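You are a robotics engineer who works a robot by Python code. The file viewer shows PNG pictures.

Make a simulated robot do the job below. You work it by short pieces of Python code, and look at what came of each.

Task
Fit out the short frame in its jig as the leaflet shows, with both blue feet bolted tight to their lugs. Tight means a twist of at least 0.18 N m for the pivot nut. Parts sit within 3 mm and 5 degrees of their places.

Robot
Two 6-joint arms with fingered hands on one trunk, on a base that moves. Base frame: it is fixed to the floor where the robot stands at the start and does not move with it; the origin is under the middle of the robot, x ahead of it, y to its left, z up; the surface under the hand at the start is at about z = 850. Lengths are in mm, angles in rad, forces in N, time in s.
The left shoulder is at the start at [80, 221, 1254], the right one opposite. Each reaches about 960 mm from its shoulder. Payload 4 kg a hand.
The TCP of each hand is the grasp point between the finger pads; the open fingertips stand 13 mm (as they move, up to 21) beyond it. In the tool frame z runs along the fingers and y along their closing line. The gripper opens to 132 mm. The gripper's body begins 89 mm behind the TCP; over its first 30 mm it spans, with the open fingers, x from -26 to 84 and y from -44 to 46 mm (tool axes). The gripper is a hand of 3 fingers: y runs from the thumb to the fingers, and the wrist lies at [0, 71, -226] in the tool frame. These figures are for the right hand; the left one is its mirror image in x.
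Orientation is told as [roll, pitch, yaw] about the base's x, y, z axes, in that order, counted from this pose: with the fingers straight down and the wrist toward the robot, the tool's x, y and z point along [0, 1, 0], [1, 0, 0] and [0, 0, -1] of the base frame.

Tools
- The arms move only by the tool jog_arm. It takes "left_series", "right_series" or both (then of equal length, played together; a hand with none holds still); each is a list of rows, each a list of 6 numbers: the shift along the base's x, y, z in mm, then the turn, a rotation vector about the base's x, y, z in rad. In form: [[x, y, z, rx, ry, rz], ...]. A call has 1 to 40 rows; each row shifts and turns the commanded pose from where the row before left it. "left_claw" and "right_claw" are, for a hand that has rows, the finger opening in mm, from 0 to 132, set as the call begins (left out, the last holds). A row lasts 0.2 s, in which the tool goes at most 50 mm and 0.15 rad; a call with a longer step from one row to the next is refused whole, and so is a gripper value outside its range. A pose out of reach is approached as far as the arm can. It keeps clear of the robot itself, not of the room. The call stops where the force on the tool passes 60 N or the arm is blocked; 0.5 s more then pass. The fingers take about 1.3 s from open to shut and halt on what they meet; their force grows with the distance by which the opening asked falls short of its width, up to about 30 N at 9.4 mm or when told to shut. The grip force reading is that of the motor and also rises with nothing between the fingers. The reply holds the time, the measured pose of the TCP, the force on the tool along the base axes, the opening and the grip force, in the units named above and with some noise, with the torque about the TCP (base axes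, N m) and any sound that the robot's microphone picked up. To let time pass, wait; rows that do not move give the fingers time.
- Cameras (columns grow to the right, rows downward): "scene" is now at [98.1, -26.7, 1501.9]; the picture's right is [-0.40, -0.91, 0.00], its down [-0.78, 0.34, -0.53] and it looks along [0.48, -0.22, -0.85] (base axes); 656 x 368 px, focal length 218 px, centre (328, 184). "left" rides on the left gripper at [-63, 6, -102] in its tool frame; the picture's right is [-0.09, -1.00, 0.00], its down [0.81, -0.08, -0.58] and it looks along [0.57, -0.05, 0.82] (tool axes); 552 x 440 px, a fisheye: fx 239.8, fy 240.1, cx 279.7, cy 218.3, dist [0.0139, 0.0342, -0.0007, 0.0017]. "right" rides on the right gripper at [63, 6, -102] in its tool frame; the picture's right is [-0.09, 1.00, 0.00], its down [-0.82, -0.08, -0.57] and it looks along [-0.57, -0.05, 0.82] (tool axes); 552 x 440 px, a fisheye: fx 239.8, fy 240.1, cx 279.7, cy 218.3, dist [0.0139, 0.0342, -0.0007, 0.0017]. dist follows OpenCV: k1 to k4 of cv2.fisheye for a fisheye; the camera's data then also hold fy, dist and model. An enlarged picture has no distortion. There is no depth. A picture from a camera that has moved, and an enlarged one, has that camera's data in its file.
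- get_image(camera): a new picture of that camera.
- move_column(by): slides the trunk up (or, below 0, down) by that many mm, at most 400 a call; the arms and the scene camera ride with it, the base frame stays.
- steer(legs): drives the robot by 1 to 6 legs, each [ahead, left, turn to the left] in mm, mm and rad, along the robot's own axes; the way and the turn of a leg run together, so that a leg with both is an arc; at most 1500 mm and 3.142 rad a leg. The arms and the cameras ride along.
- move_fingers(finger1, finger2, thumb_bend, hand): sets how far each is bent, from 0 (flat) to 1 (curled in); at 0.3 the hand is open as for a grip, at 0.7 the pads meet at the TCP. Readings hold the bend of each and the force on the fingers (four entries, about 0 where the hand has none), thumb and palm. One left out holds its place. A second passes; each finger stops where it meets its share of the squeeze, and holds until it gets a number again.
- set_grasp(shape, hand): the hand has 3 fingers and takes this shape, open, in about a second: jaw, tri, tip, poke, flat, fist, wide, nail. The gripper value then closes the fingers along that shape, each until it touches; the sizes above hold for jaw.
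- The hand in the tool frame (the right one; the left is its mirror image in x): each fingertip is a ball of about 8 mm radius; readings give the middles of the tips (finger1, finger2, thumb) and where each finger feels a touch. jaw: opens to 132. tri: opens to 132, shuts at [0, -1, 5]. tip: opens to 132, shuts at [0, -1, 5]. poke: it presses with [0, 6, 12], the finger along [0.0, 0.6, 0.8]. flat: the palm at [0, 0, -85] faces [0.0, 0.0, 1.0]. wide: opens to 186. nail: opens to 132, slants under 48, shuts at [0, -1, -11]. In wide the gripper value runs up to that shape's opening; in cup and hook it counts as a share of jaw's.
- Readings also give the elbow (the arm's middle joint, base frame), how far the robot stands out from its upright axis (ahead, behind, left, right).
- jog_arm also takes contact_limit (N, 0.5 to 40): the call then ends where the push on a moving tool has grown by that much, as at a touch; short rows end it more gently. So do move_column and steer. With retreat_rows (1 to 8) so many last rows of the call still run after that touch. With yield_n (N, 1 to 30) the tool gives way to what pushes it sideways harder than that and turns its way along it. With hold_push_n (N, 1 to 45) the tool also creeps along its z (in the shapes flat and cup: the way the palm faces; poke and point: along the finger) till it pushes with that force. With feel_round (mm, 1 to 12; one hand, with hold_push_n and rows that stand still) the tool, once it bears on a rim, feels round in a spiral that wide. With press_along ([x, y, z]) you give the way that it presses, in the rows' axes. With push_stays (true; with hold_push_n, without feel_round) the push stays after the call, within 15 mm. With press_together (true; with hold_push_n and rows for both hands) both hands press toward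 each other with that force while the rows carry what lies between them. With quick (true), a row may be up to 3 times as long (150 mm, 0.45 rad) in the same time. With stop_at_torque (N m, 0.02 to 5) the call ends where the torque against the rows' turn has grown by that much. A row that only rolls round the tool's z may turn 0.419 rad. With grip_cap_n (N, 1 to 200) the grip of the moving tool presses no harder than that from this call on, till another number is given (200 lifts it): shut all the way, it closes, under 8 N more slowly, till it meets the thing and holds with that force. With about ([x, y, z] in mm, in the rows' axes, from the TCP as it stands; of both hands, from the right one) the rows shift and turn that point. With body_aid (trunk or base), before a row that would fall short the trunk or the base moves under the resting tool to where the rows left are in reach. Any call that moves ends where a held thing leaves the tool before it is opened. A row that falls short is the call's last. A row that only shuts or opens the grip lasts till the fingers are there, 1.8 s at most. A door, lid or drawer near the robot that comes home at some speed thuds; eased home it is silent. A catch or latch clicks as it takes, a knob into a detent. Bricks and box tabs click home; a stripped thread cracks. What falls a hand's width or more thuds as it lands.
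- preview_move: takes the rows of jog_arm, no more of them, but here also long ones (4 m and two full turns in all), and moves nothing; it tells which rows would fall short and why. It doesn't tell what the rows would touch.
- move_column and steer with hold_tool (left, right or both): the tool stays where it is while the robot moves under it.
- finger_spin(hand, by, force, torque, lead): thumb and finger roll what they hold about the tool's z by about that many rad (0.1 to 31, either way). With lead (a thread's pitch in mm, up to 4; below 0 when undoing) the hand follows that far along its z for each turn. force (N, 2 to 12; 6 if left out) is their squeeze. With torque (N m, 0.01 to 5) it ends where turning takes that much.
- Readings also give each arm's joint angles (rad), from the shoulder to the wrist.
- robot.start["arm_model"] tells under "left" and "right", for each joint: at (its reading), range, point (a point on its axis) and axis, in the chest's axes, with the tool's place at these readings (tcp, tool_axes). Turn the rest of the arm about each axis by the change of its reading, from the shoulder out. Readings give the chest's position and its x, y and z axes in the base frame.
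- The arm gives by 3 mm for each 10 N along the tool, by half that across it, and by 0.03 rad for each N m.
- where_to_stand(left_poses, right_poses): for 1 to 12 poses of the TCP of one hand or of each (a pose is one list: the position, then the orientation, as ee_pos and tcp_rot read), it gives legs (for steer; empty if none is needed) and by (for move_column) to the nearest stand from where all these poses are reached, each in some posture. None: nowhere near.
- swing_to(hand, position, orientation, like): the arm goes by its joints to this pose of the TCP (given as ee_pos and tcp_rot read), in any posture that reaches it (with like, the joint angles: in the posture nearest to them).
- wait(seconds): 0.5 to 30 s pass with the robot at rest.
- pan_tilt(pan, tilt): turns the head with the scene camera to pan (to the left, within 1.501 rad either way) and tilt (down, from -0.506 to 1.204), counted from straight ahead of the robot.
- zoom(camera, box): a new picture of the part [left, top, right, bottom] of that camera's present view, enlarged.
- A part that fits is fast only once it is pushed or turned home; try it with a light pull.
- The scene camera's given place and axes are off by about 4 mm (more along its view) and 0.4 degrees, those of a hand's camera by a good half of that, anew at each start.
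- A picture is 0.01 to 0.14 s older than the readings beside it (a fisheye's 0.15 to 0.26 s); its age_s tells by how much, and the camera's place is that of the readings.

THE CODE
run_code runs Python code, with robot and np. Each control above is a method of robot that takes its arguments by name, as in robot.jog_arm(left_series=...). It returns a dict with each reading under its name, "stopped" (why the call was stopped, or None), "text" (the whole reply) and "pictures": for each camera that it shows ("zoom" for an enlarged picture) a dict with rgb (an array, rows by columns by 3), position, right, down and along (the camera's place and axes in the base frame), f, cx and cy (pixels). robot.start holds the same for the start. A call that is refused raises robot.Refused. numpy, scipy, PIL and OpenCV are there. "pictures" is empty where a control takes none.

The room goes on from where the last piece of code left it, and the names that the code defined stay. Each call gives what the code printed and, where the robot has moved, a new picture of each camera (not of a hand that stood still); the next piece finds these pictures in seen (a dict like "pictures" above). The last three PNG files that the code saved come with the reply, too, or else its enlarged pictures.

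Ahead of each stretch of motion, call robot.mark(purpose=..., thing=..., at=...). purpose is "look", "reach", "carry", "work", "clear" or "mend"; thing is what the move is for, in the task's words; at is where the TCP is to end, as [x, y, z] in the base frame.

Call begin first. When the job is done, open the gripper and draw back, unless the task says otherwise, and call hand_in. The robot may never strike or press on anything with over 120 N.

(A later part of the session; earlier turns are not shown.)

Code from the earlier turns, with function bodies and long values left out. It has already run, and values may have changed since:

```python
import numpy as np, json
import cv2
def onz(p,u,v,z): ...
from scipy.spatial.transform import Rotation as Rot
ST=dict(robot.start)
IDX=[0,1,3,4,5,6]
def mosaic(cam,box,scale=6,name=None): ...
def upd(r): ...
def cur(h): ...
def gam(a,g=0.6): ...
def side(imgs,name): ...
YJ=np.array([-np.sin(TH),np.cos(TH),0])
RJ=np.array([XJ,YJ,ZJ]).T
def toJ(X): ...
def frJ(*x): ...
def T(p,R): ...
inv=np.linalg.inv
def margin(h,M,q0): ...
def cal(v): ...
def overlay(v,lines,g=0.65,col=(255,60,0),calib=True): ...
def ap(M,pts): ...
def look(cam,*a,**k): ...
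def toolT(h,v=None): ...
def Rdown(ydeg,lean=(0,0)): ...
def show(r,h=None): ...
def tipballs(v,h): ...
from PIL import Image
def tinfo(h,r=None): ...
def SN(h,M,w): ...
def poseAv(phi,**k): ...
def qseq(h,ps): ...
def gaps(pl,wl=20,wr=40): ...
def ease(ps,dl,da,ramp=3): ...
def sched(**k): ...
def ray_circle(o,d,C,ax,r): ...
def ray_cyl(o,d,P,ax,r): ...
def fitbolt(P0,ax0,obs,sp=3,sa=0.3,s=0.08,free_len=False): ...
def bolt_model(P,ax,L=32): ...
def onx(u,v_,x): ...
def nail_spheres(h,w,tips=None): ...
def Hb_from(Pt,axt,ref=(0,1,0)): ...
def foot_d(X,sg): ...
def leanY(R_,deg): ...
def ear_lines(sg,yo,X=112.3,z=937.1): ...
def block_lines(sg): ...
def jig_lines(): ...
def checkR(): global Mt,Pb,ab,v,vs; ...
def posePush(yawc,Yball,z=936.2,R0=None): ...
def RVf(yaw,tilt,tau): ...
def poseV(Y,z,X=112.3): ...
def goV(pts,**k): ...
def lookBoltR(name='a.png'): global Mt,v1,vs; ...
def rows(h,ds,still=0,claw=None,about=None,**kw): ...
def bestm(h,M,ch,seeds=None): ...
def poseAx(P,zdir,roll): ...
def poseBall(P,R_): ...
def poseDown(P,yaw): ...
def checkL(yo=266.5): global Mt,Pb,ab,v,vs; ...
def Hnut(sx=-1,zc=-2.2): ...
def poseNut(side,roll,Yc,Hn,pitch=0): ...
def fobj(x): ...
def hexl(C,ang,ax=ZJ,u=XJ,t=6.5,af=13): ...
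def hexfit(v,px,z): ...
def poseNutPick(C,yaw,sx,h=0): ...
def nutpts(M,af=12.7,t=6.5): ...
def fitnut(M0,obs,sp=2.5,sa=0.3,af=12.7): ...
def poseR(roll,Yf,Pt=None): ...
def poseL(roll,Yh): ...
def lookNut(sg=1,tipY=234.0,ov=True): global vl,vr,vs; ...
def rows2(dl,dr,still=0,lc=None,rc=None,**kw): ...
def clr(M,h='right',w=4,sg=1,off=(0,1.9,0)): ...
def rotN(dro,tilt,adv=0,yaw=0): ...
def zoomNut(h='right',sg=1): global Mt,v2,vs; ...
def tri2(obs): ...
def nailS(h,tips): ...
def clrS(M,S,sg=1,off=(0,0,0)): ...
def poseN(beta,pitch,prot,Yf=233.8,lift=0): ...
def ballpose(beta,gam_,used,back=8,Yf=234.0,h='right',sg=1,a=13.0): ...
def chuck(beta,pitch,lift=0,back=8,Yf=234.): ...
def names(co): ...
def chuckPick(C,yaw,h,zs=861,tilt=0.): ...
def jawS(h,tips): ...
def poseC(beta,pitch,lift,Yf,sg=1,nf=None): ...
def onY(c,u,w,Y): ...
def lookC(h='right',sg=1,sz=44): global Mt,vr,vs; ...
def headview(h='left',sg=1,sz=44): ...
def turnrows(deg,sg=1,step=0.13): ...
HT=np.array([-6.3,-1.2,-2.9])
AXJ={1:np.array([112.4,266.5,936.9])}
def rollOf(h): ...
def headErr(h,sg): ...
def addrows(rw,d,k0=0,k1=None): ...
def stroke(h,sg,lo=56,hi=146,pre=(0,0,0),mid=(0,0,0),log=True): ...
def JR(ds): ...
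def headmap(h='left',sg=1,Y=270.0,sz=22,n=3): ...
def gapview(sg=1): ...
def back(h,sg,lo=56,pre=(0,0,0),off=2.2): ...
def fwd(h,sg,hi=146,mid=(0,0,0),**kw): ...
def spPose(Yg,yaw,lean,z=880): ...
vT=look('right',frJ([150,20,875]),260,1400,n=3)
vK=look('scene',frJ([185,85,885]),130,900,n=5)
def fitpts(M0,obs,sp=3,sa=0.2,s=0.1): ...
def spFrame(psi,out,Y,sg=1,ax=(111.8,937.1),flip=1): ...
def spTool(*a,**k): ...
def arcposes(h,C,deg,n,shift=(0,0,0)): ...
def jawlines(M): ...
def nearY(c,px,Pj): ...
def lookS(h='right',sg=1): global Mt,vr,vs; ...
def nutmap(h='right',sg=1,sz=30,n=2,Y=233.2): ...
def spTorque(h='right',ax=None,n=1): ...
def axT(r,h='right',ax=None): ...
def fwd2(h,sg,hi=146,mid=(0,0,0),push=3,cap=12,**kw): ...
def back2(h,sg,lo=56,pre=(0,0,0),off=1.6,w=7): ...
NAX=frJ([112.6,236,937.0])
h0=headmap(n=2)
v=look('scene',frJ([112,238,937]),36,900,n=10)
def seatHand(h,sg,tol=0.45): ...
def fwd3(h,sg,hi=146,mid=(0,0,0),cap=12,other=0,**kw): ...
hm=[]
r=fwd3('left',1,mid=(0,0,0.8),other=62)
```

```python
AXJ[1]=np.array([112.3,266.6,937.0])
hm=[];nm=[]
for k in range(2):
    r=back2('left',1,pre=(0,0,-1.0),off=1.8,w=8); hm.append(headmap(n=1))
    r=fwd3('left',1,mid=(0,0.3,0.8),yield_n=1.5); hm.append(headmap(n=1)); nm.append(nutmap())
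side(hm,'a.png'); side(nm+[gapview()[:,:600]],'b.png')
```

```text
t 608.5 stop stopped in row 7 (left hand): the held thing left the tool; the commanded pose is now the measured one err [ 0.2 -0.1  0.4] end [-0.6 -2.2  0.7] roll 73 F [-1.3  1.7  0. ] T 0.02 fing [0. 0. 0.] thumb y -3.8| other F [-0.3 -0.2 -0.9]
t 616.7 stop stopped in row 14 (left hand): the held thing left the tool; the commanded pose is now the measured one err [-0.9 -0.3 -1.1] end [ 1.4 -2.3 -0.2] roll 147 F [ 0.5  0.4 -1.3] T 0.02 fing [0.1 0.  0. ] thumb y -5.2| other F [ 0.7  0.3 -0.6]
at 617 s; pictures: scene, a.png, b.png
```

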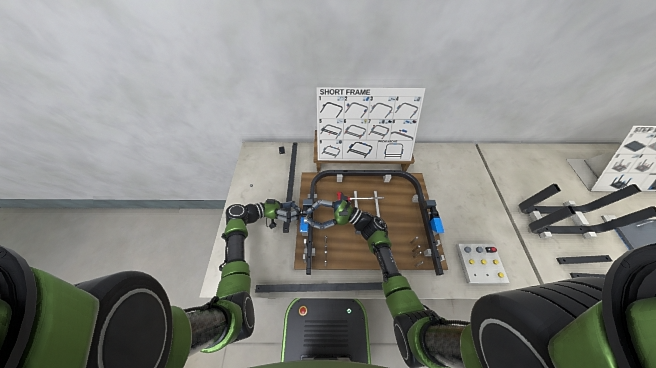

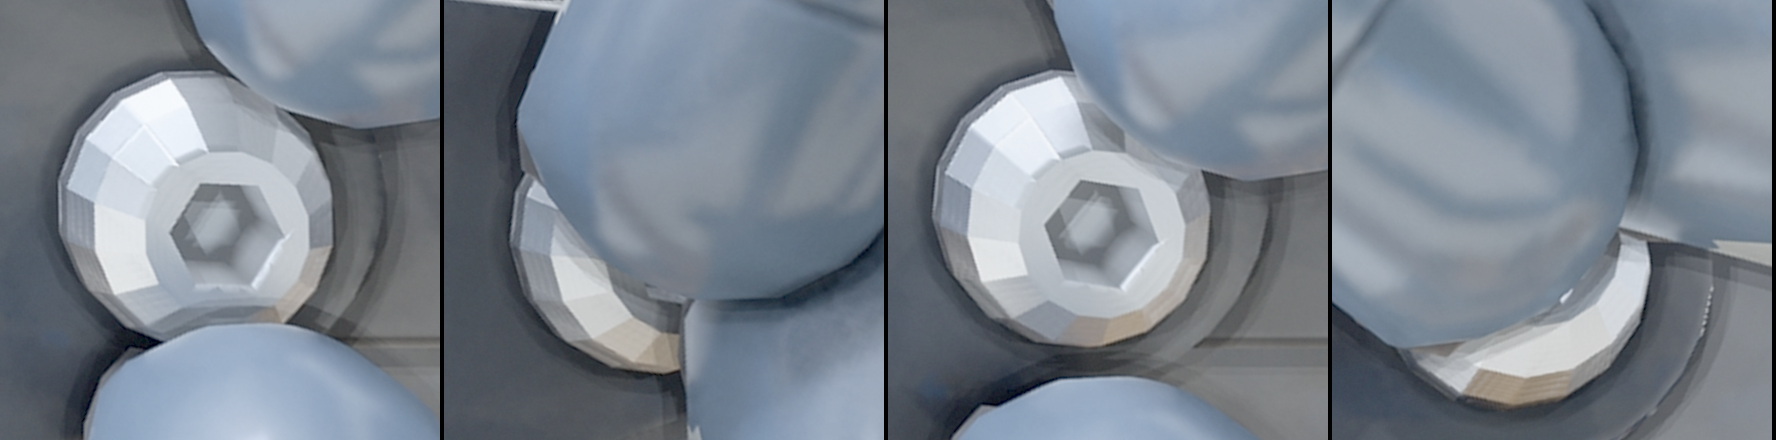

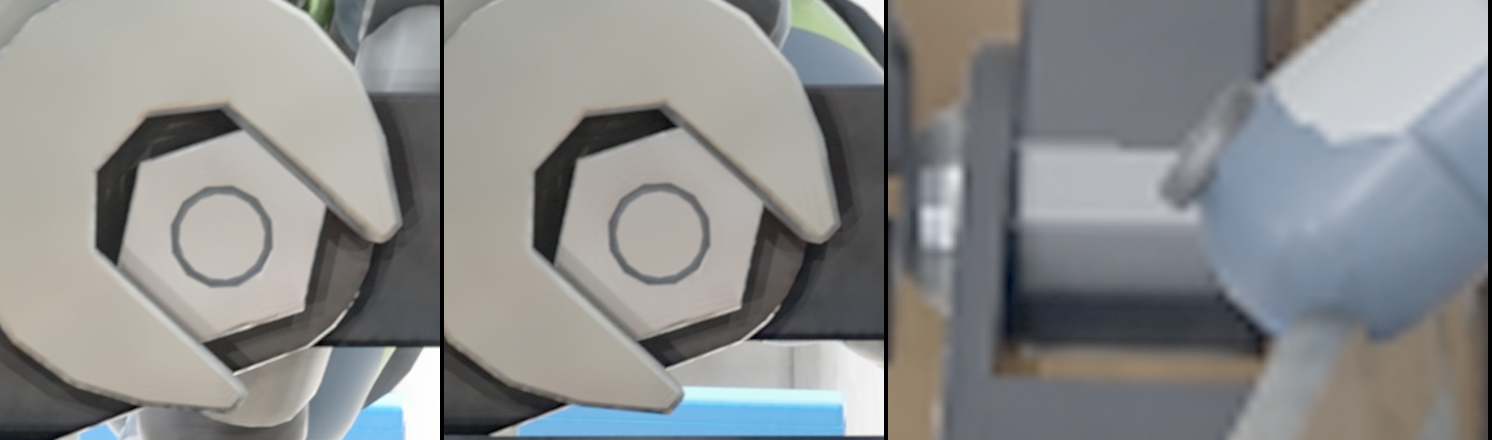

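```python
im=mosaic('scene',[312,84,428,164],scale=14) if False else None
r=robot.zoom(camera='scene',box=[392,90,428,124])['pictures']['zoom']; a=r['rgb']
r=robot.zoom(camera='scene',box=[366,90,402,124])['pictures']['zoom']; b=r['rgb']
side([cv2.resize(b,(900,850),interpolation=cv2.INTER_CUBIC),cv2.resize(a,(900,850),interpolation=cv2.INTER_CUBIC)],'a.png')
```

```text
at 617 s; pictures: a.png
```

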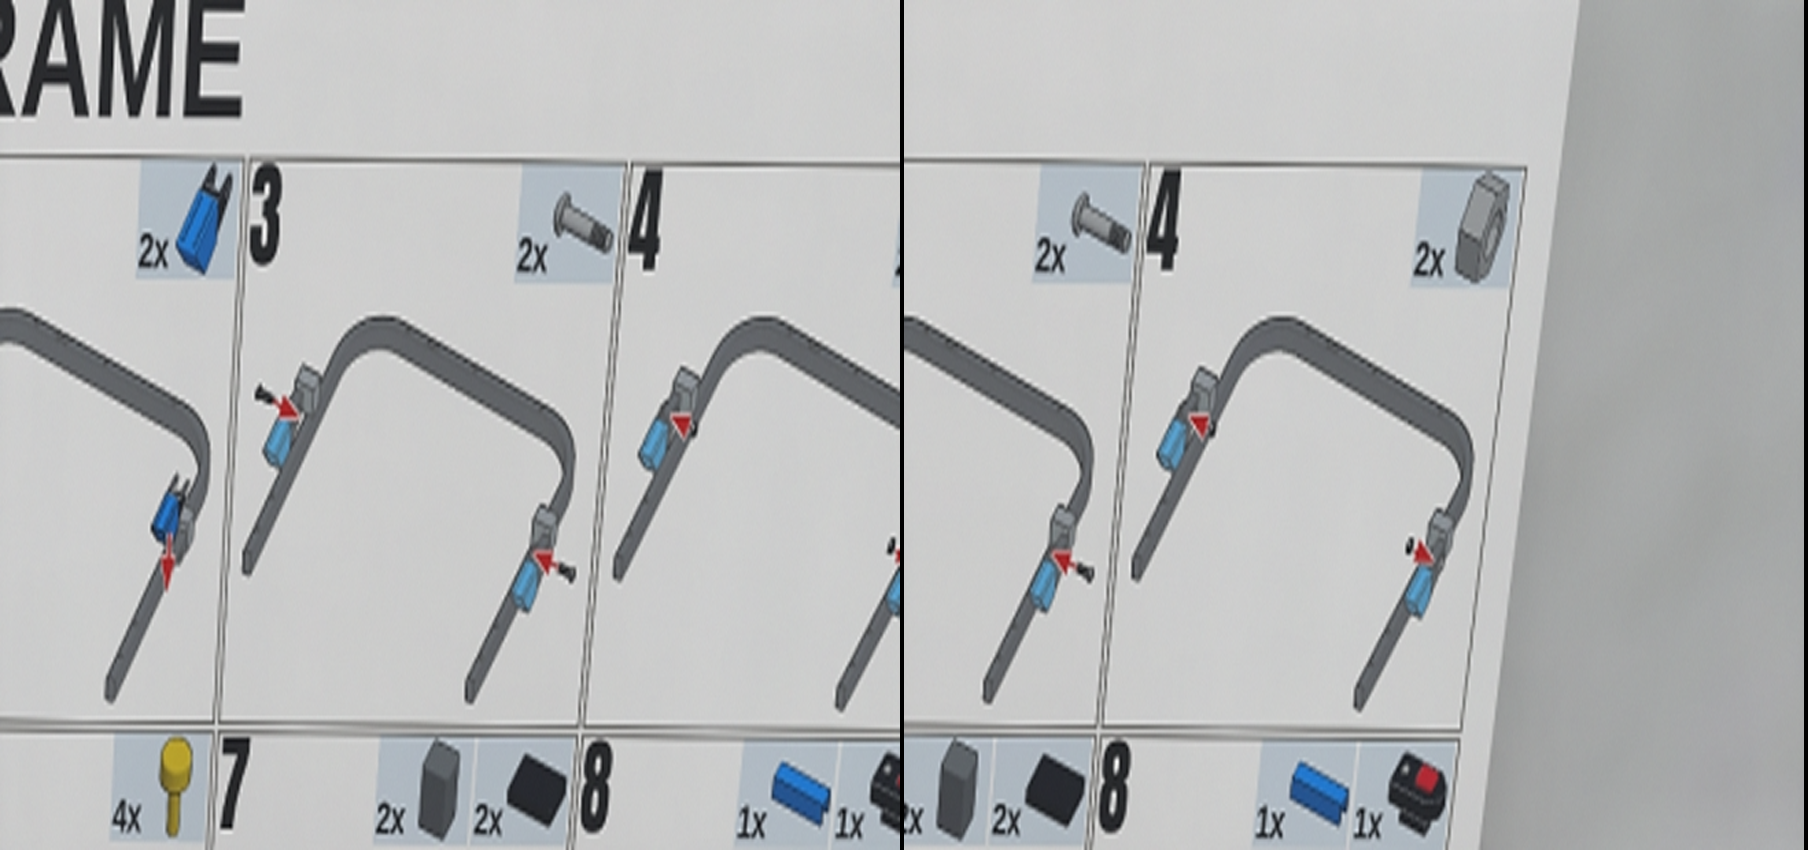

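```python
robot.mark(purpose='work',thing='left pivot nut (tighten with spanner)',at=frJ([146,231,999]).round(0).tolist())
r=rows('left',[(0.5,-1.5,0)]+[(0,-1,0)]*5,contact_limit=9); print([l for l in r['text'].split('\n') if 'left_touch' in l],r['left_finger forces'])
h0=headmap(n=2)
r=rows('right',[(0,0,0,0,0.04,0)]*26,about=NAX,contact_limit=2.5,still=3)
print(axT(r),'left',r['left_finger forces'],RJ.T@r['left_contact_force'],rollOf('right'))
side([h0,headmap(n=2),nutmap(),gapview()[:,:600]],'a.png')
```

```text
t=618.9 stop=stopped in row 6 (left hand): the force on the tool changed by as much as was asked; the commanded pose now lies on the row's line, as far along as the tool got
 left J[115.8, 263.6, 943.1] F(J)[-0.3, 3.2, 0.2] T(J)[0.01, -0.01, 0.0] w 0.1 gf 12.0 q [0.28, -0.01, 1.34, 1.24, -1.23, -2.83]
  >> stopped in row 6 (left hand): the force on the tool changed by as much as was asked; the commanded pose now lies on the row's line, as far along as the tool got
[] [0.0, 0.1, 0.1, 0.0, 0.0, 0.1]
t=624.9 stop=None
 right J[142.2, 230.2, 1001.5] F(J)[0.1, -0.1, -1.2] T(J)[-0.01, -0.0, -0.02] w 10.4 gf 26.1 q [-0.13, 0.01, 1.42, -1.81, 0.88, 0.5]
(0.020602971332937658, array([-0.3 , -0.15, -1.4 ])) left [0.0, 0.0, 0.0, 0.0, 0.1, 0.0] [ 1.03  4.09 -0.3 ] 149.52914773587713
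at 625 s; pictures: scene, right, a.png
```

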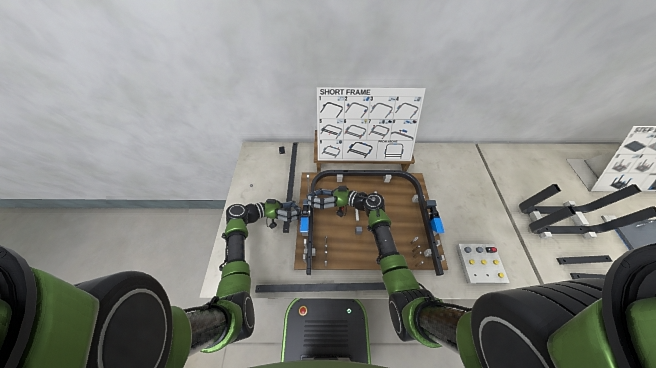

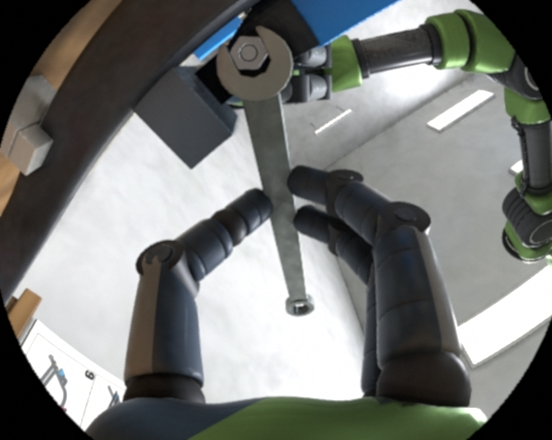

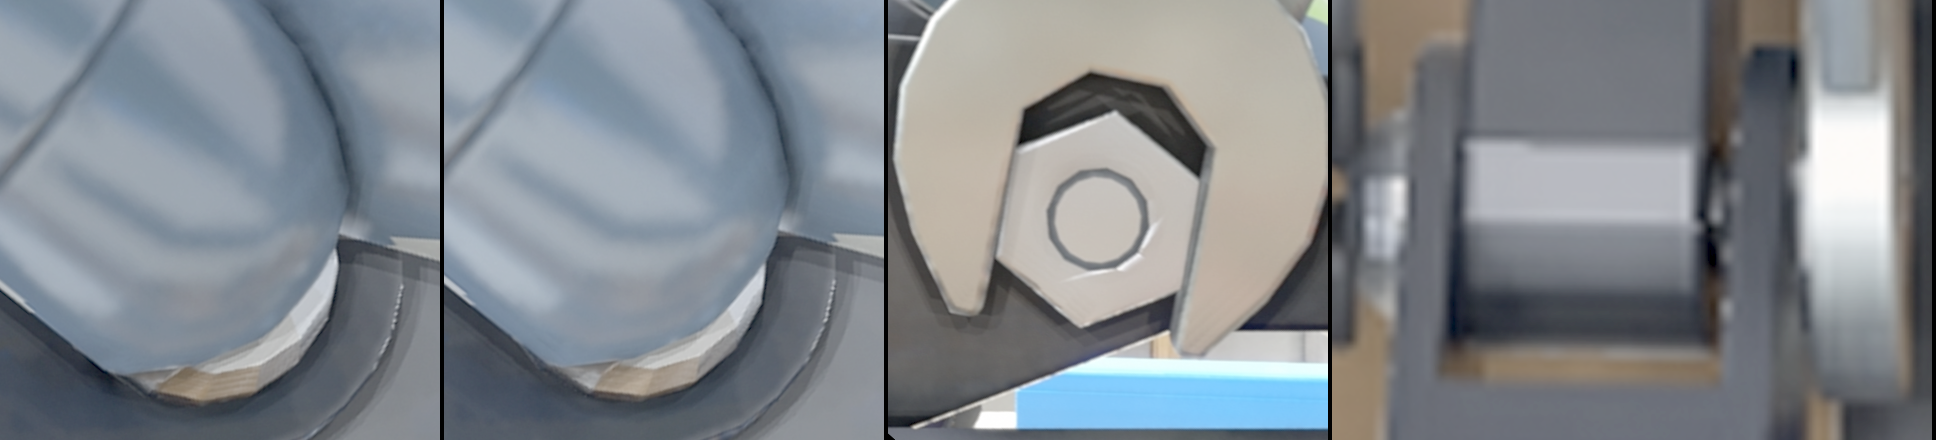

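```python
def ratchet(hs='right',ho='left',sg=1,deg=62,off=2.5,lim=2.5,step=0.05,press=7):
    rows_=lambda h,ds,**k: upd(robot.jog_arm(**{h+'_series':JR(ds)},**k))
    ab=lambda:(NAX-cur(hs)[0]).round(2).tolist()
    rows_(ho,[(0,sg*off,0)]); a=headmap(ho,sg,n=1)
    rows_(hs,turnrows(deg,sg,0.13),about=ab()); b=headmap(ho,sg,n=1)
    rows_(ho,[(0,-sg*1.2,0)]*int(off/1.2+3),contact_limit=press); F=(RJ.T@ST[ho+'_contact_force']).round(1); c=headmap(ho,sg,n=1)
    n=int(np.radians(deg)/step); r=robot.jog_arm(**{hs+'_series':JR([(0,0,0,0,sg*np.radians(deg)/n,0)]*n+[(0,0,0)]*3)},about=ab(),contact_limit=lim); upd(r)
    print('t',r['time_s'],r['stopped'],'press',F,axT(r,hs),'roll',round(rollOf(hs),1))
    return [a,b,c,headmap(ho,sg,n=1)]
hm=ratchet(); side(hm,'a.png'); side([nutmap(),gapview()[:,:600]],'b.png')
```

```text
t 636.5 None press [-0.6  3.4  1.2] (0.012011289325557228, array([ 0.55,  0.11, -1.3 ])) roll 149.9
at 636 s; pictures: scene, a.png, b.png
```

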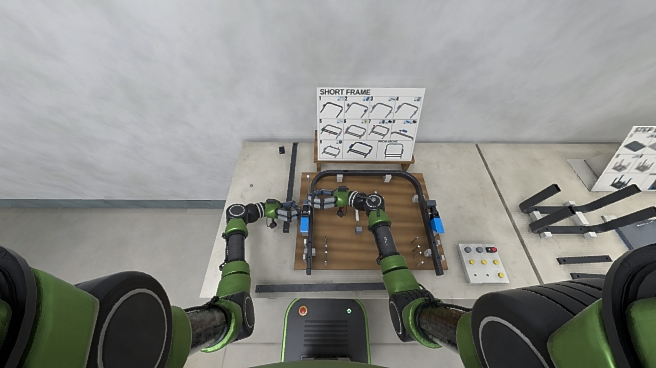

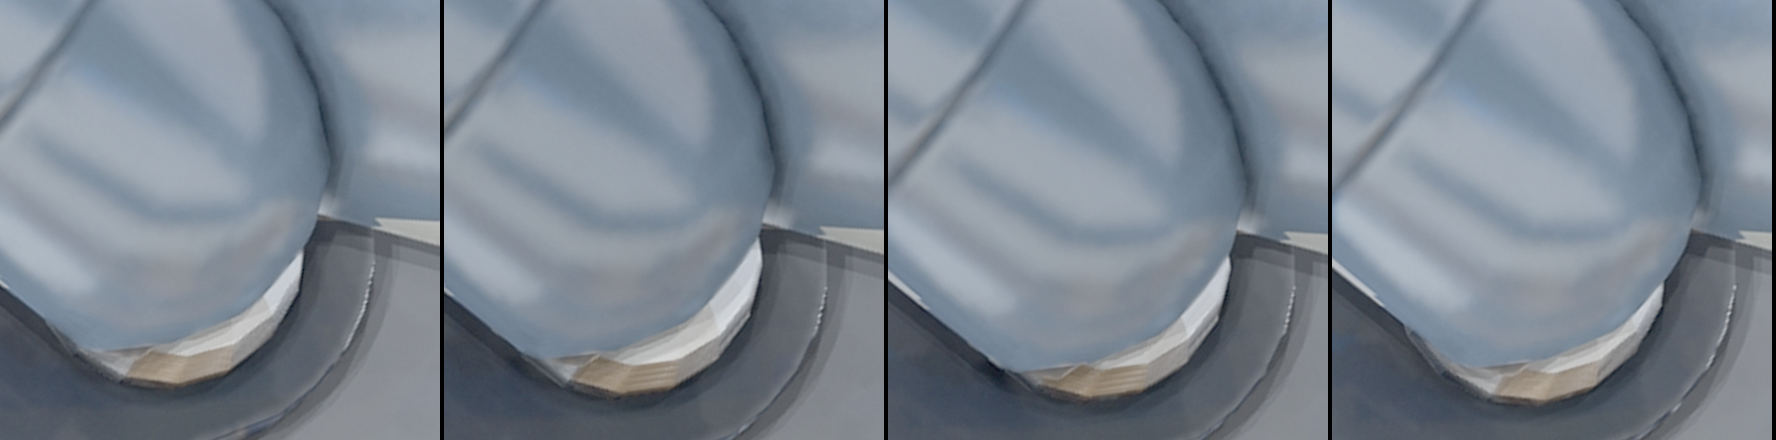

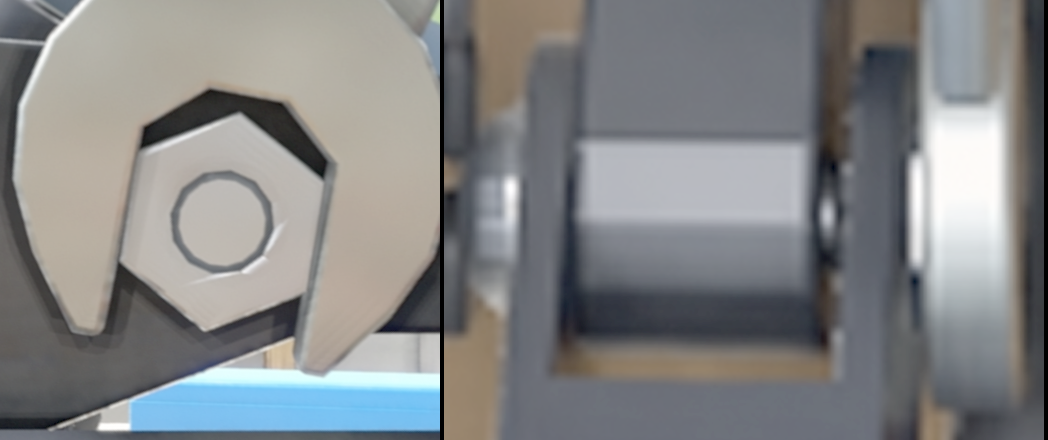

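```python
r=rows('left',[(0,2.5,0)])
r=rows('right',turnrows(62,1,0.13),about=NAX); print(axT(r))
r=rows('left',[(0,-1.5,0),(0,-1,0)]+[(0,0,0)]*3,hold_push_n=16,push_stays=True)
hm=[headmap(n=2)]
for k in range(2):
    r=rows('right',[(0,0,0,0,np.radians(11)/6,0)]*6,about=NAX,contact_limit=3,still=3); print(axT(r),(RJ.T@r['left_contact_force']).round(1),(RJ.T@r['left_torque']).round(2)); hm.append(headmap(n=2))
side(hm+[gapview()[:,:600]],'a.png')
```

```text
t=636.9 stop=None
 left J[113.6, 265.3, 944.6] F(J)[-0.2, -0.0, 0.2] T(J)[0.03, 0.02, 0.02] w 0.1 gf 12.3 q [0.29, -0.02, 1.35, 1.24, -1.23, -2.83]
t=639.6 stop=None
 right J[70.4, 231.4, 992.4] F(J)[0.8, 0.4, 0.4] T(J)[-0.03, -0.07, -0.01] w 10.5 gf 26.3 q [-0.16, -0.12, 1.37, -0.99, 1.07, -1.05]
(-0.011129697687175854, array([0.85, 0.43, 0.4 ]))
t=641.0 stop=None
 left J[115.6, 262.9, 943.5] F(J)[-1.2, 17.3, 1.0] T(J)[0.05, 0.04, -0.06] w 0.1 gf 12.2 q [0.27, -0.02, 1.35, 1.24, -1.21, -2.82]
t=643.6 stop=None
 right J[81.4, 231.5, 999.5] F(J)[0.7, -0.6, -0.4] T(J)[-0.04, -0.1, -0.03] w 10.5 gf 25.9 q [-0.16, -0.12, 1.42, -1.09, 0.96, -0.8]
(-0.08407382872825621, array([ 0.17, -0.23,  0.04])) [-1.1 15.1  1.1] [ 0.05  0.02 -0.07]
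t=645.6 stop=None
 right J[94.8, 230.2, 1003.6] F(J)[-0.2, -0.8, 0.0] T(J)[-0.01, -0.07, -0.04] w 10.4 gf 26.1 q [-0.15, -0.11, 1.45, -1.23, 0.89, -0.52]
(-0.04275843073658079, array([ 0.34, -0.25,  0.38])) [-0.1 14.8  0.2] [ 0.04 -0.01 -0.1 ]
at 646 s; pictures: scene, right, a.png
```

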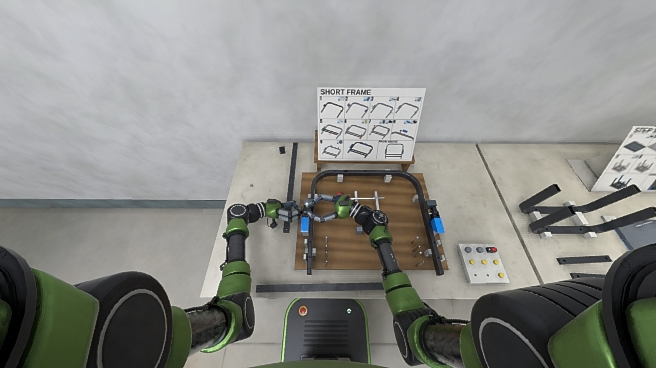

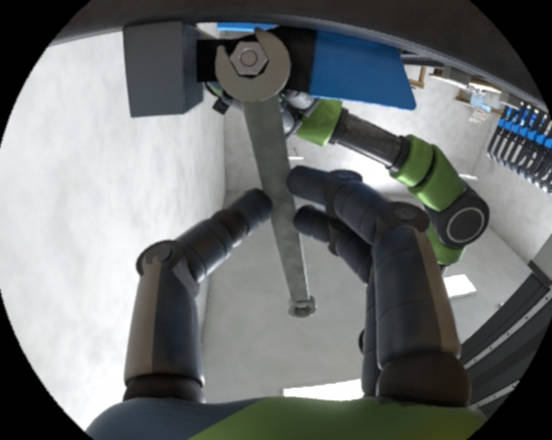

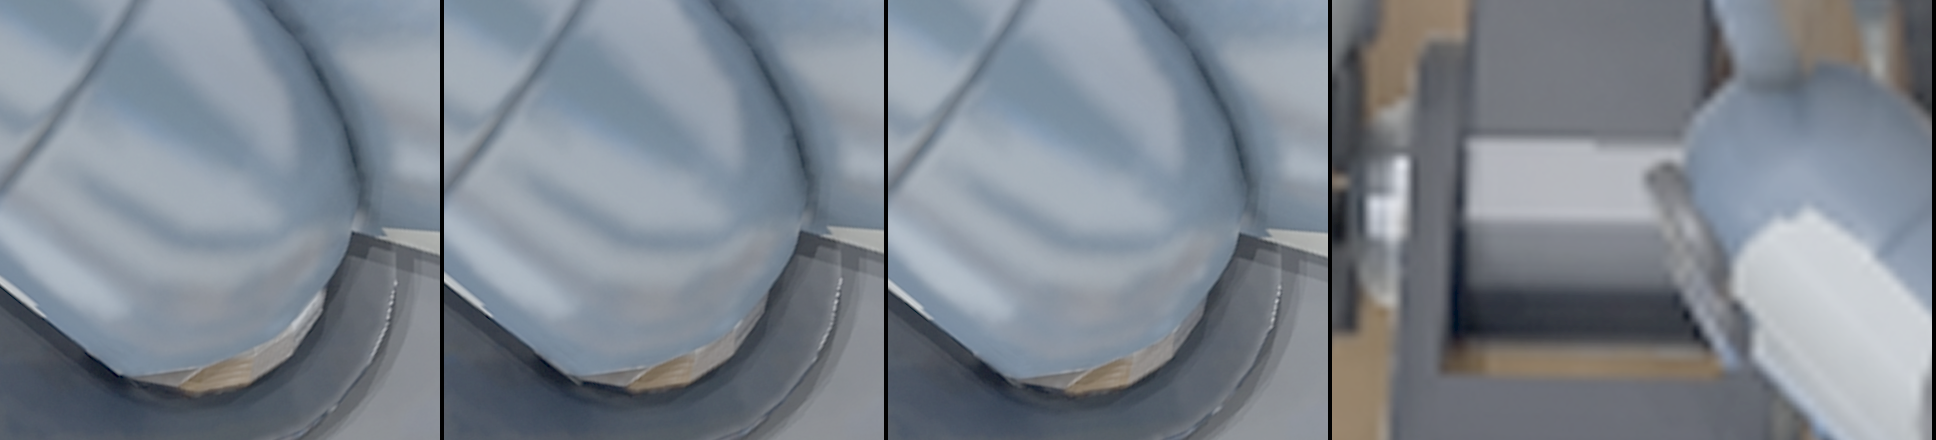

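```python
hm=[]
for k in range(3):
    r=rows('right',[(0,0,0,0,np.radians(13)/7,0)]*7,about=NAX,contact_limit=3,still=3); print(axT(r),(RJ.T@r['left_contact_force']).round(1),(RJ.T@r['left_torque']).round(2)); hm.append(headmap(n=2))
    if r['stopped']: break
print(rollOf('right'))
side(hm+[gapview()[:,:600]],'a.png')
```

```text
t=647.8 stop=None
 right J[109.6, 230.5, 1006.6] F(J)[0.8, 0.0, -1.6] T(J)[0.0, -0.1, -0.03] w 10.4 gf 26.2 q [-0.14, -0.08, 1.46, -1.42, 0.83, -0.18]
(-0.006607575731009156, array([ 1.37, -0.48, -0.58])) [-0.5 15.7  0.4] [ 0.05  0.01 -0.05]
t=650.0 stop=None
 right J[127.0, 230.0, 1004.4] F(J)[1.7, -0.2, -0.6] T(J)[0.0, -0.08, -0.03] w 10.4 gf 25.8 q [-0.13, -0.05, 1.46, -1.62, 0.83, 0.16]
(0.003390851687736894, array([1.27, 0.19, 0.09])) [ 0.2 14.9  0.1] [ 0.05  0.07 -0.04]
t=652.2 stop=None
 right J[138.6, 230.4, 1001.3] F(J)[0.7, -0.3, -1.2] T(J)[-0.02, -0.12, -0.06] w 10.4 gf 26.0 q [-0.13, -0.0, 1.43, -1.81, 0.88, 0.48]
(-0.02335224945221561, array([ 1.33, -0.14, -0.59])) [-1.1 14.7  0.4] [ 0.01  0.02 -0.05]
150.5279324454082
at 652 s; pictures: scene, right, a.png
```

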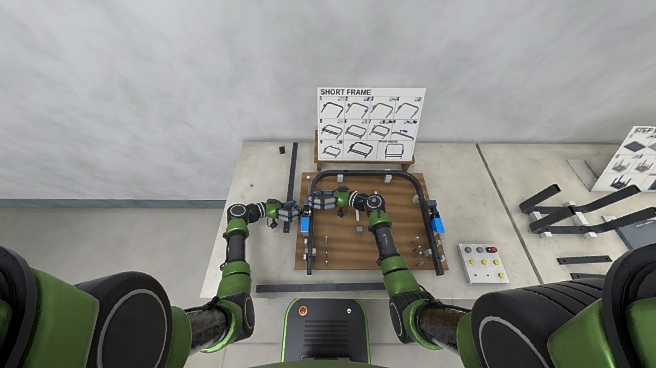

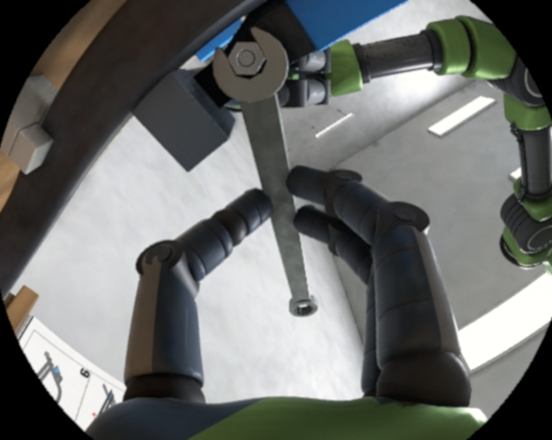

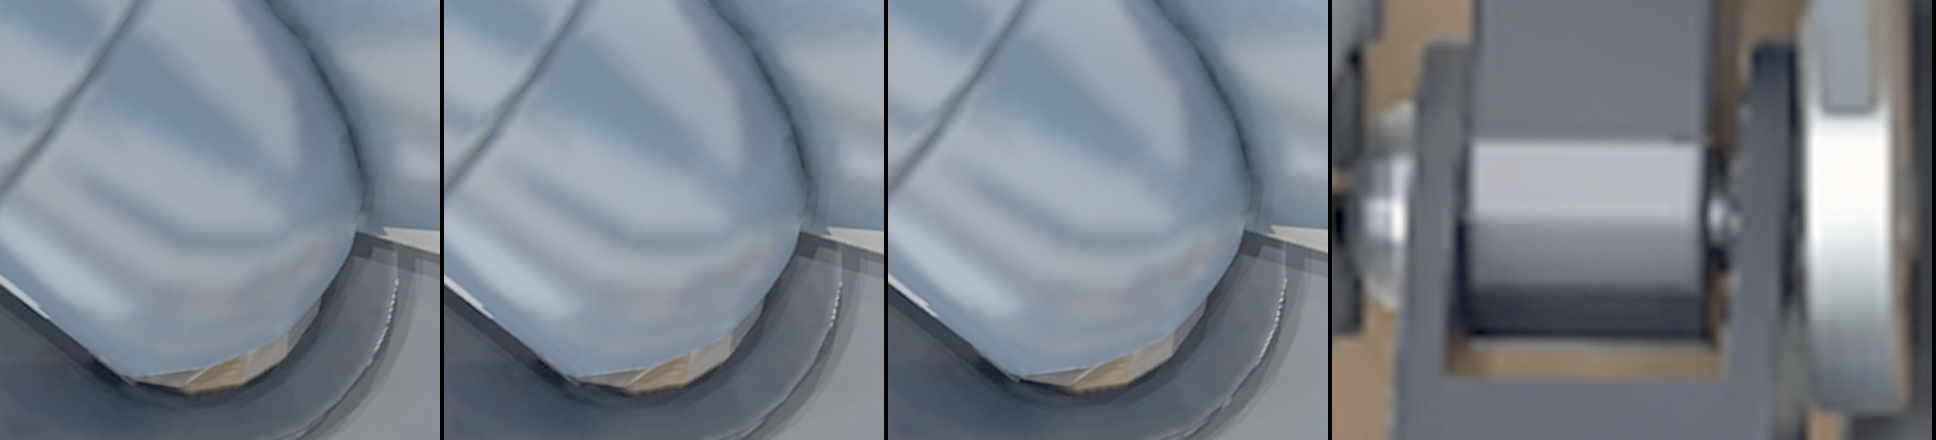

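```python
def ratchet(hs='right',ho='left',sg=1,deg=62,off=4.5,lim=2.5,step=0.05,press=15):
    ab=lambda:(NAX-cur(hs)[0]).round(2).tolist()
    rw=[(0,0,0,0,0,0)]*2+turnrows(deg,sg,0.14)
    upd(robot.jog_arm(**{hs+'_series':JR(rw),ho+'_series':JR([(0,sg*off,0)]+[(0,0,0)]*(len(rw)-1))},about=ab())) if hs=='right' else (upd(robot.jog_arm(**{ho+'_series':JR([(0,sg*off,0)])})),upd(robot.jog_arm(**{hs+'_series':JR(rw[2:])},about=ab())))
    Tb=axT(ST,hs)[0]
    upd(robot.jog_arm(**{ho+'_series':JR([(0,-sg*1.5,0),(0,-sg*1.0,0),(0,0,0),(0,0,0)])},hold_push_n=press,push_stays=True)); F=(RJ.T@ST[ho+'_contact_force']).round(1); c=headmap(ho,sg,n=1)
    n=int(np.radians(deg)/step); r=robot.jog_arm(**{hs+'_series':JR([(0,0,0,0,sg*np.radians(deg)/n,0)]*n+[(0,0,0)]*3)},about=ab(),contact_limit=lim); upd(r)
    print('t',r['time_s'],r['stopped'],'press',F,axT(r,hs),(RJ.T@r[hs+'_torque']).round(2),'roll',round(rollOf(hs),1))
    return [c,headmap(ho,sg,n=1)],r
hm=[]
for k in range(2):
    a,r=ratchet(); hm+=a
    if r['stopped'] or axT(r)[0]<-0.09: break
side(hm,'a.png'); side([nutmap(),gapview()[:,:600]],'b.png')
```

```text
t 661.0 None press [ 0.2 14.2 -0.1] (0.051502382206124644, array([ 0.71, -0.18, -1.06])) [-0.02 -0.02 -0.01] roll 150.5
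t 670.8 None press [-0.2 14.1  0.6] (0.028426118391310904, array([ 0.3 , -0.09, -0.35])) [0. 0. 0.] roll 150.5
at 671 s; pictures: scene, a.png, b.png
```

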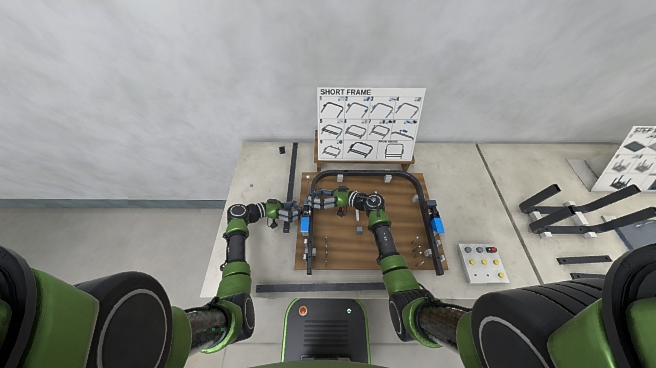

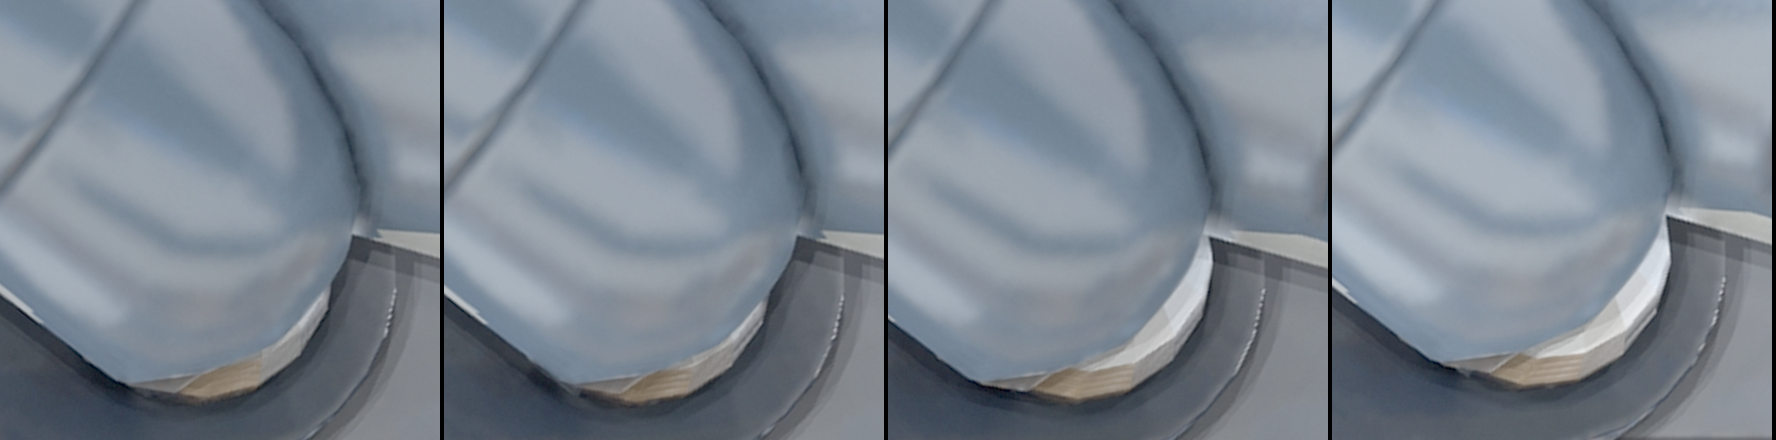

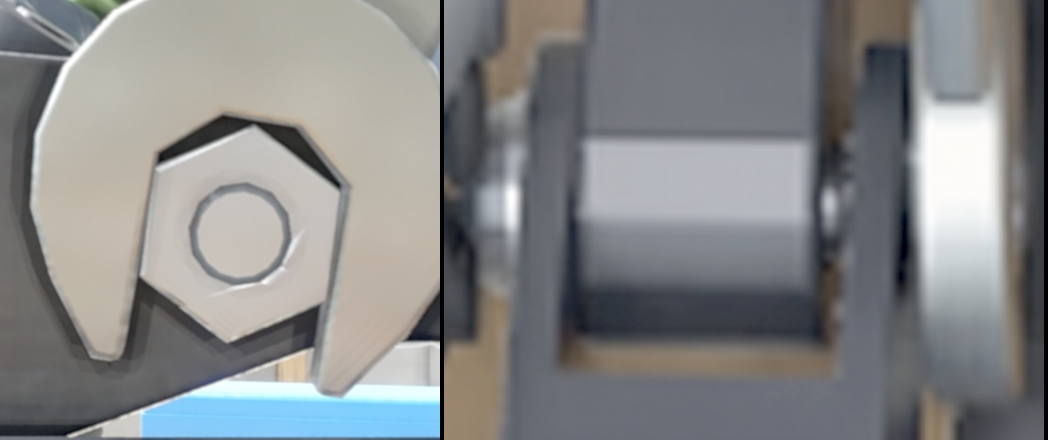

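```python
vK3=look('scene',frJ([204,-20,885]),200,1000,n=5); 
cK=cal(vK)
for nm_,px,z in (('red far rear',(138,152),880),('far front',(300,160),880),('stem base far',(325,245),881),('stem end far',(457,282),882),('stem end near',(460,365),882),('stem base near',(330,420),881),('lobe front',(322,590),880),('lobe rear',(186,590),880),('collar end top',(526,335),881),('leg tip top',(255,732),875)):
    print(nm_,toJ(onz(cK,*px,z)).round(1))
cT=cal(vT)
X_,e_=tri2([(cK,(140,152)),(cT,(468,1155))]); print('red corner',toJ(X_).round(1),e_)
X_,e_=tri2([(cK,(255,738)),(cT,(828,1038))]); print('leg tip',toJ(X_).round(1),e_)
X_,e_=tri2([(cK,(171,402)),(cT,(630,1125))]); print('red near rear',toJ(X_).round(1),e_)
Image.fromarray(gam(vK3['rgb'],0.7)).save('a.png')
KT=np.array([204,-80,889.]); 
def keyTool(Rg,G,theta,Ytip=268.,ax=(112.3,937.1)):
    """tool pose at the bolt; Rg,G: grip at the rails (J), key tilted 6 deg there"""
    K0=T(KT,Rot.from_rotvec([-np.radians(6),0,0]).as_matrix()); M0=T(G,Rg); K1=T([ax[0],Ytip,ax[1]],Rot.from_rotvec([0,-np.radians(theta),0]).as_matrix())
    M=K1@inv(K0)@M0; return T(frJ(M[:3,3]),RJ@M[:3,:3])
for name,Rg,G in(('y=+Y',RJ.T@Rdown(90),[174,108,877]),('y=-X',RJ.T@Rdown(180),[190,108,877]),('y=-Y',RJ.T@Rdown(-90),[174,108,877])):
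    seeds=[[0,0.5,0,1.3,a,b,c] for a in(-1.5,0,1.5) for b in(-1.3,1.3) for c in(-2,0,2)]
    f=lambda M:max([margin('left',M,s_) for s_ in seeds],key=lambda k:k[0])
    m,q=f(T(frJ(G),RJ@Rg)); print(name,'pick',round(m,2),q[IDX].round(2))
    for th in(-60,-30,0,30,60,80):
        m,q=f(keyTool(Rg,G,th)); print('   ',th,round(m,2),q[IDX].round(2))
```

```text
red far rear [234.5 121.2 880. ]
far front [233.2  97.5 880. ]
stem base far [218.4  94.5 881. ]
stem end far [211.8  75.6 882. ]
stem end near [198.2  75.8 882. ]
stem base near [189.9  94.8 881. ]
lobe front [163.3  96.8 880. ]
lobe rear [163.4 116.  880. ]
collar end top [203.6  65.9 881. ]
leg tip top [143.6 106.6 875. ]
red corner [233.8 121.  881.6] [0.21, 0.21]
leg tip [144.1 106.6 873.3] [0.57, 0.57]
red near rear [192.5 117.5 881.4] [0.07, 0.07]
y=+Y pick 0.72 [-0.44  0.33  1.23  0.65 -1.29  1.91]
    -60 -0.5 [ 0.18  0.95  0.03 -2.66  2.01 -1.42]
    -30 -3.24 [ 0.2   0.23  1.48 -2.56  2.01 -1.32]
    0 0.02 [ 0.3   0.    1.87 -2.52  1.99 -1.64]
    30 0.16 [ 0.42 -0.3   2.02  0.75 -1.53  1.02]
    60 0.01 [ 0.58 -0.45  1.83  1.18 -1.2   0.27]
    80 0.06 [ 0.64 -0.4   1.54  1.57 -1.21 -0.3 ]
y=-X pick 0.61 [-0.62  0.29  1.28 -0.45 -1.03 -2.39]
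    -60 0.03 [ 0.07  0.49  1.06 -0.11 -1.89  2.97]
    -30 0.03 [ 0.09  0.15  1.7  -0.06 -1.67  2.97]
    0 0.03 [ 0.13 -0.18  2.04  0.01 -1.15  2.97]
    30 -0.22 [ 0.2  -0.46  2.04  0.3  -0.39  2.73]
    60 -1.0 [ 0.31 -0.46  1.62  2.74 -0.66  0.32]
    80 0.0 [ 0.27 -0.38  1.33 -0.17  1.16 -3.  ]
y=-Y pick 0.17 [-0.67  0.6   0.8   2.59  1.84  2.21]
    -60 -0.64 [-0.05  0.83  0.23 -0.86 -2.01 -1.97]
    -30 -0.76 [-0.06  0.24  1.48  2.23  2.01  1.08]
    0 0.2 [-0.08 -0.05  1.88  2.31  1.81  1.43]
    30 0.11 [-0.12 -0.35  2.02 -0.88 -1.37 -1.18]
    60 -0.46 [-0.19 -0.46  1.81 -1.29 -1.05 -0.35]
    80 0.02 [-0.18 -0.44  1.56 -1.73 -1.    0.33]
at 671 s; pictures: a.png
```

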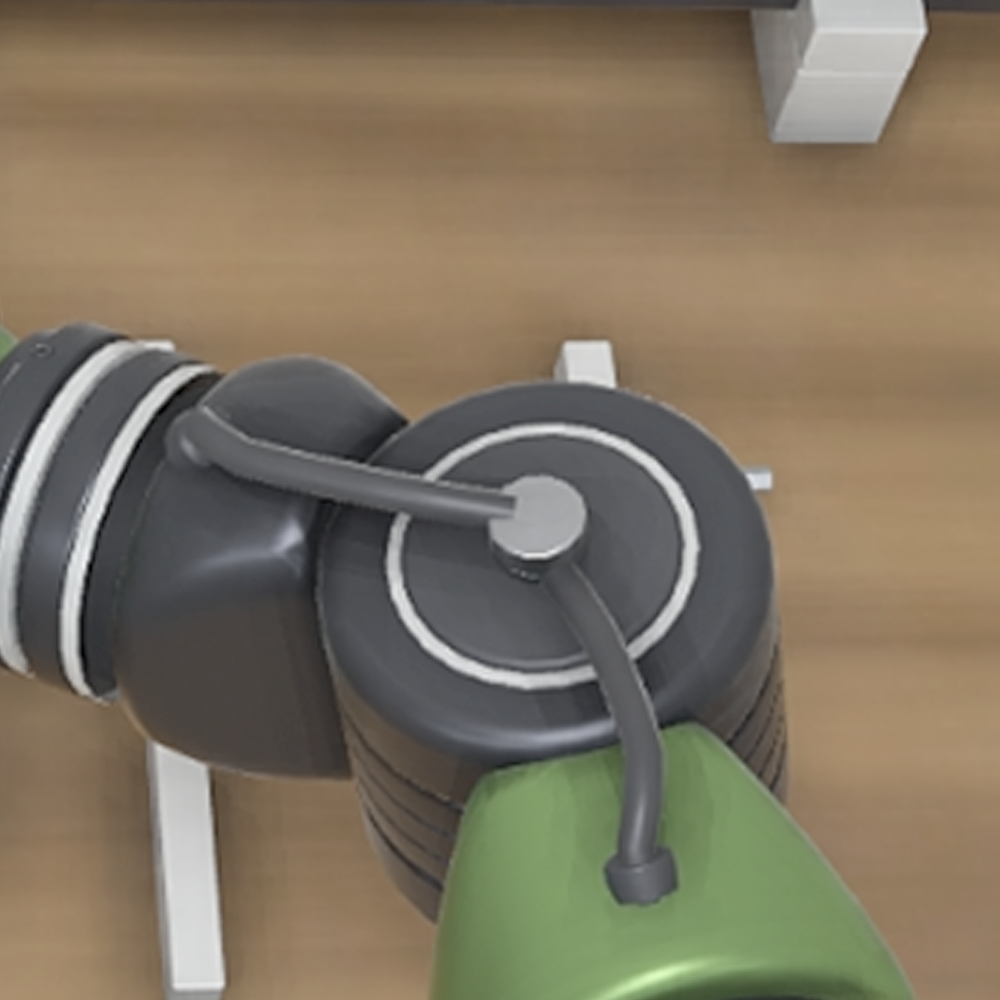

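```python
robot.mark(purpose='reach',thing='left bolt head (finger pad)',at=frJ([112,282,937]).round(0).tolist())
r=rows('left',[(0,6,0),(0,14,0),(0,12,0)])
r=show(robot.set_grasp(shape='poke',hand='left'),'left'); r=show(robot.wait(seconds=0.5),'left'); tinfo('left')
vl=look('left',ap(toolT('left'),[[0,5,10]])[0],110,900,n=2); vs=look('scene',frJ([105,290,940]),150,900,n=4)
side([overlay(vl,tipballs(cal(vl),'left'),g=0.55),overlay(vs,tipballs(cal(vs),'left'),g=0.6)],'a.png')
```

```text
t=672.0 stop=None
 left J[114.8, 287.6, 942.8] F(J)[-0.2, -0.0, 0.6] T(J)[-0.01, 0.04, -0.01] w 0.1 gf 11.8 q [0.35, 0.0, 1.32, 1.23, -1.28, -2.85]
t=673.8 stop=None
 left J[114.9, 287.5, 942.8] F(J)[-0.8, 0.1, -0.4] T(J)[-0.01, -0.01, -0.01] w 0.1 gf 0.0 q [0.35, 0.0, 1.32, 1.23, -1.28, -2.85]
t=674.3 stop=None
 left J[114.9, 287.5, 942.8] F(J)[-0.9, -0.4, -0.2] T(J)[0.02, 0.01, 0.02] w 0.1 gf 0.0 q [0.35, 0.0, 1.32, 1.23, -1.28, -2.85]
  tipsJ [[97.7, 310.8, 941.0], [109.9, 309.5, 961.7], [93.5, 302.0, 957.1]] TCP [114.7 287.9 942.7]
   [] tips [[-12.0, 13.8, -22.0], [12.1, 14.9, -22.0], [-0.3, 26.0, -13.5]] F [0.0, 0.0, 0.0, 0.1, 0.0, 0.1]
at 674 s; pictures: scene, left, a.png
```

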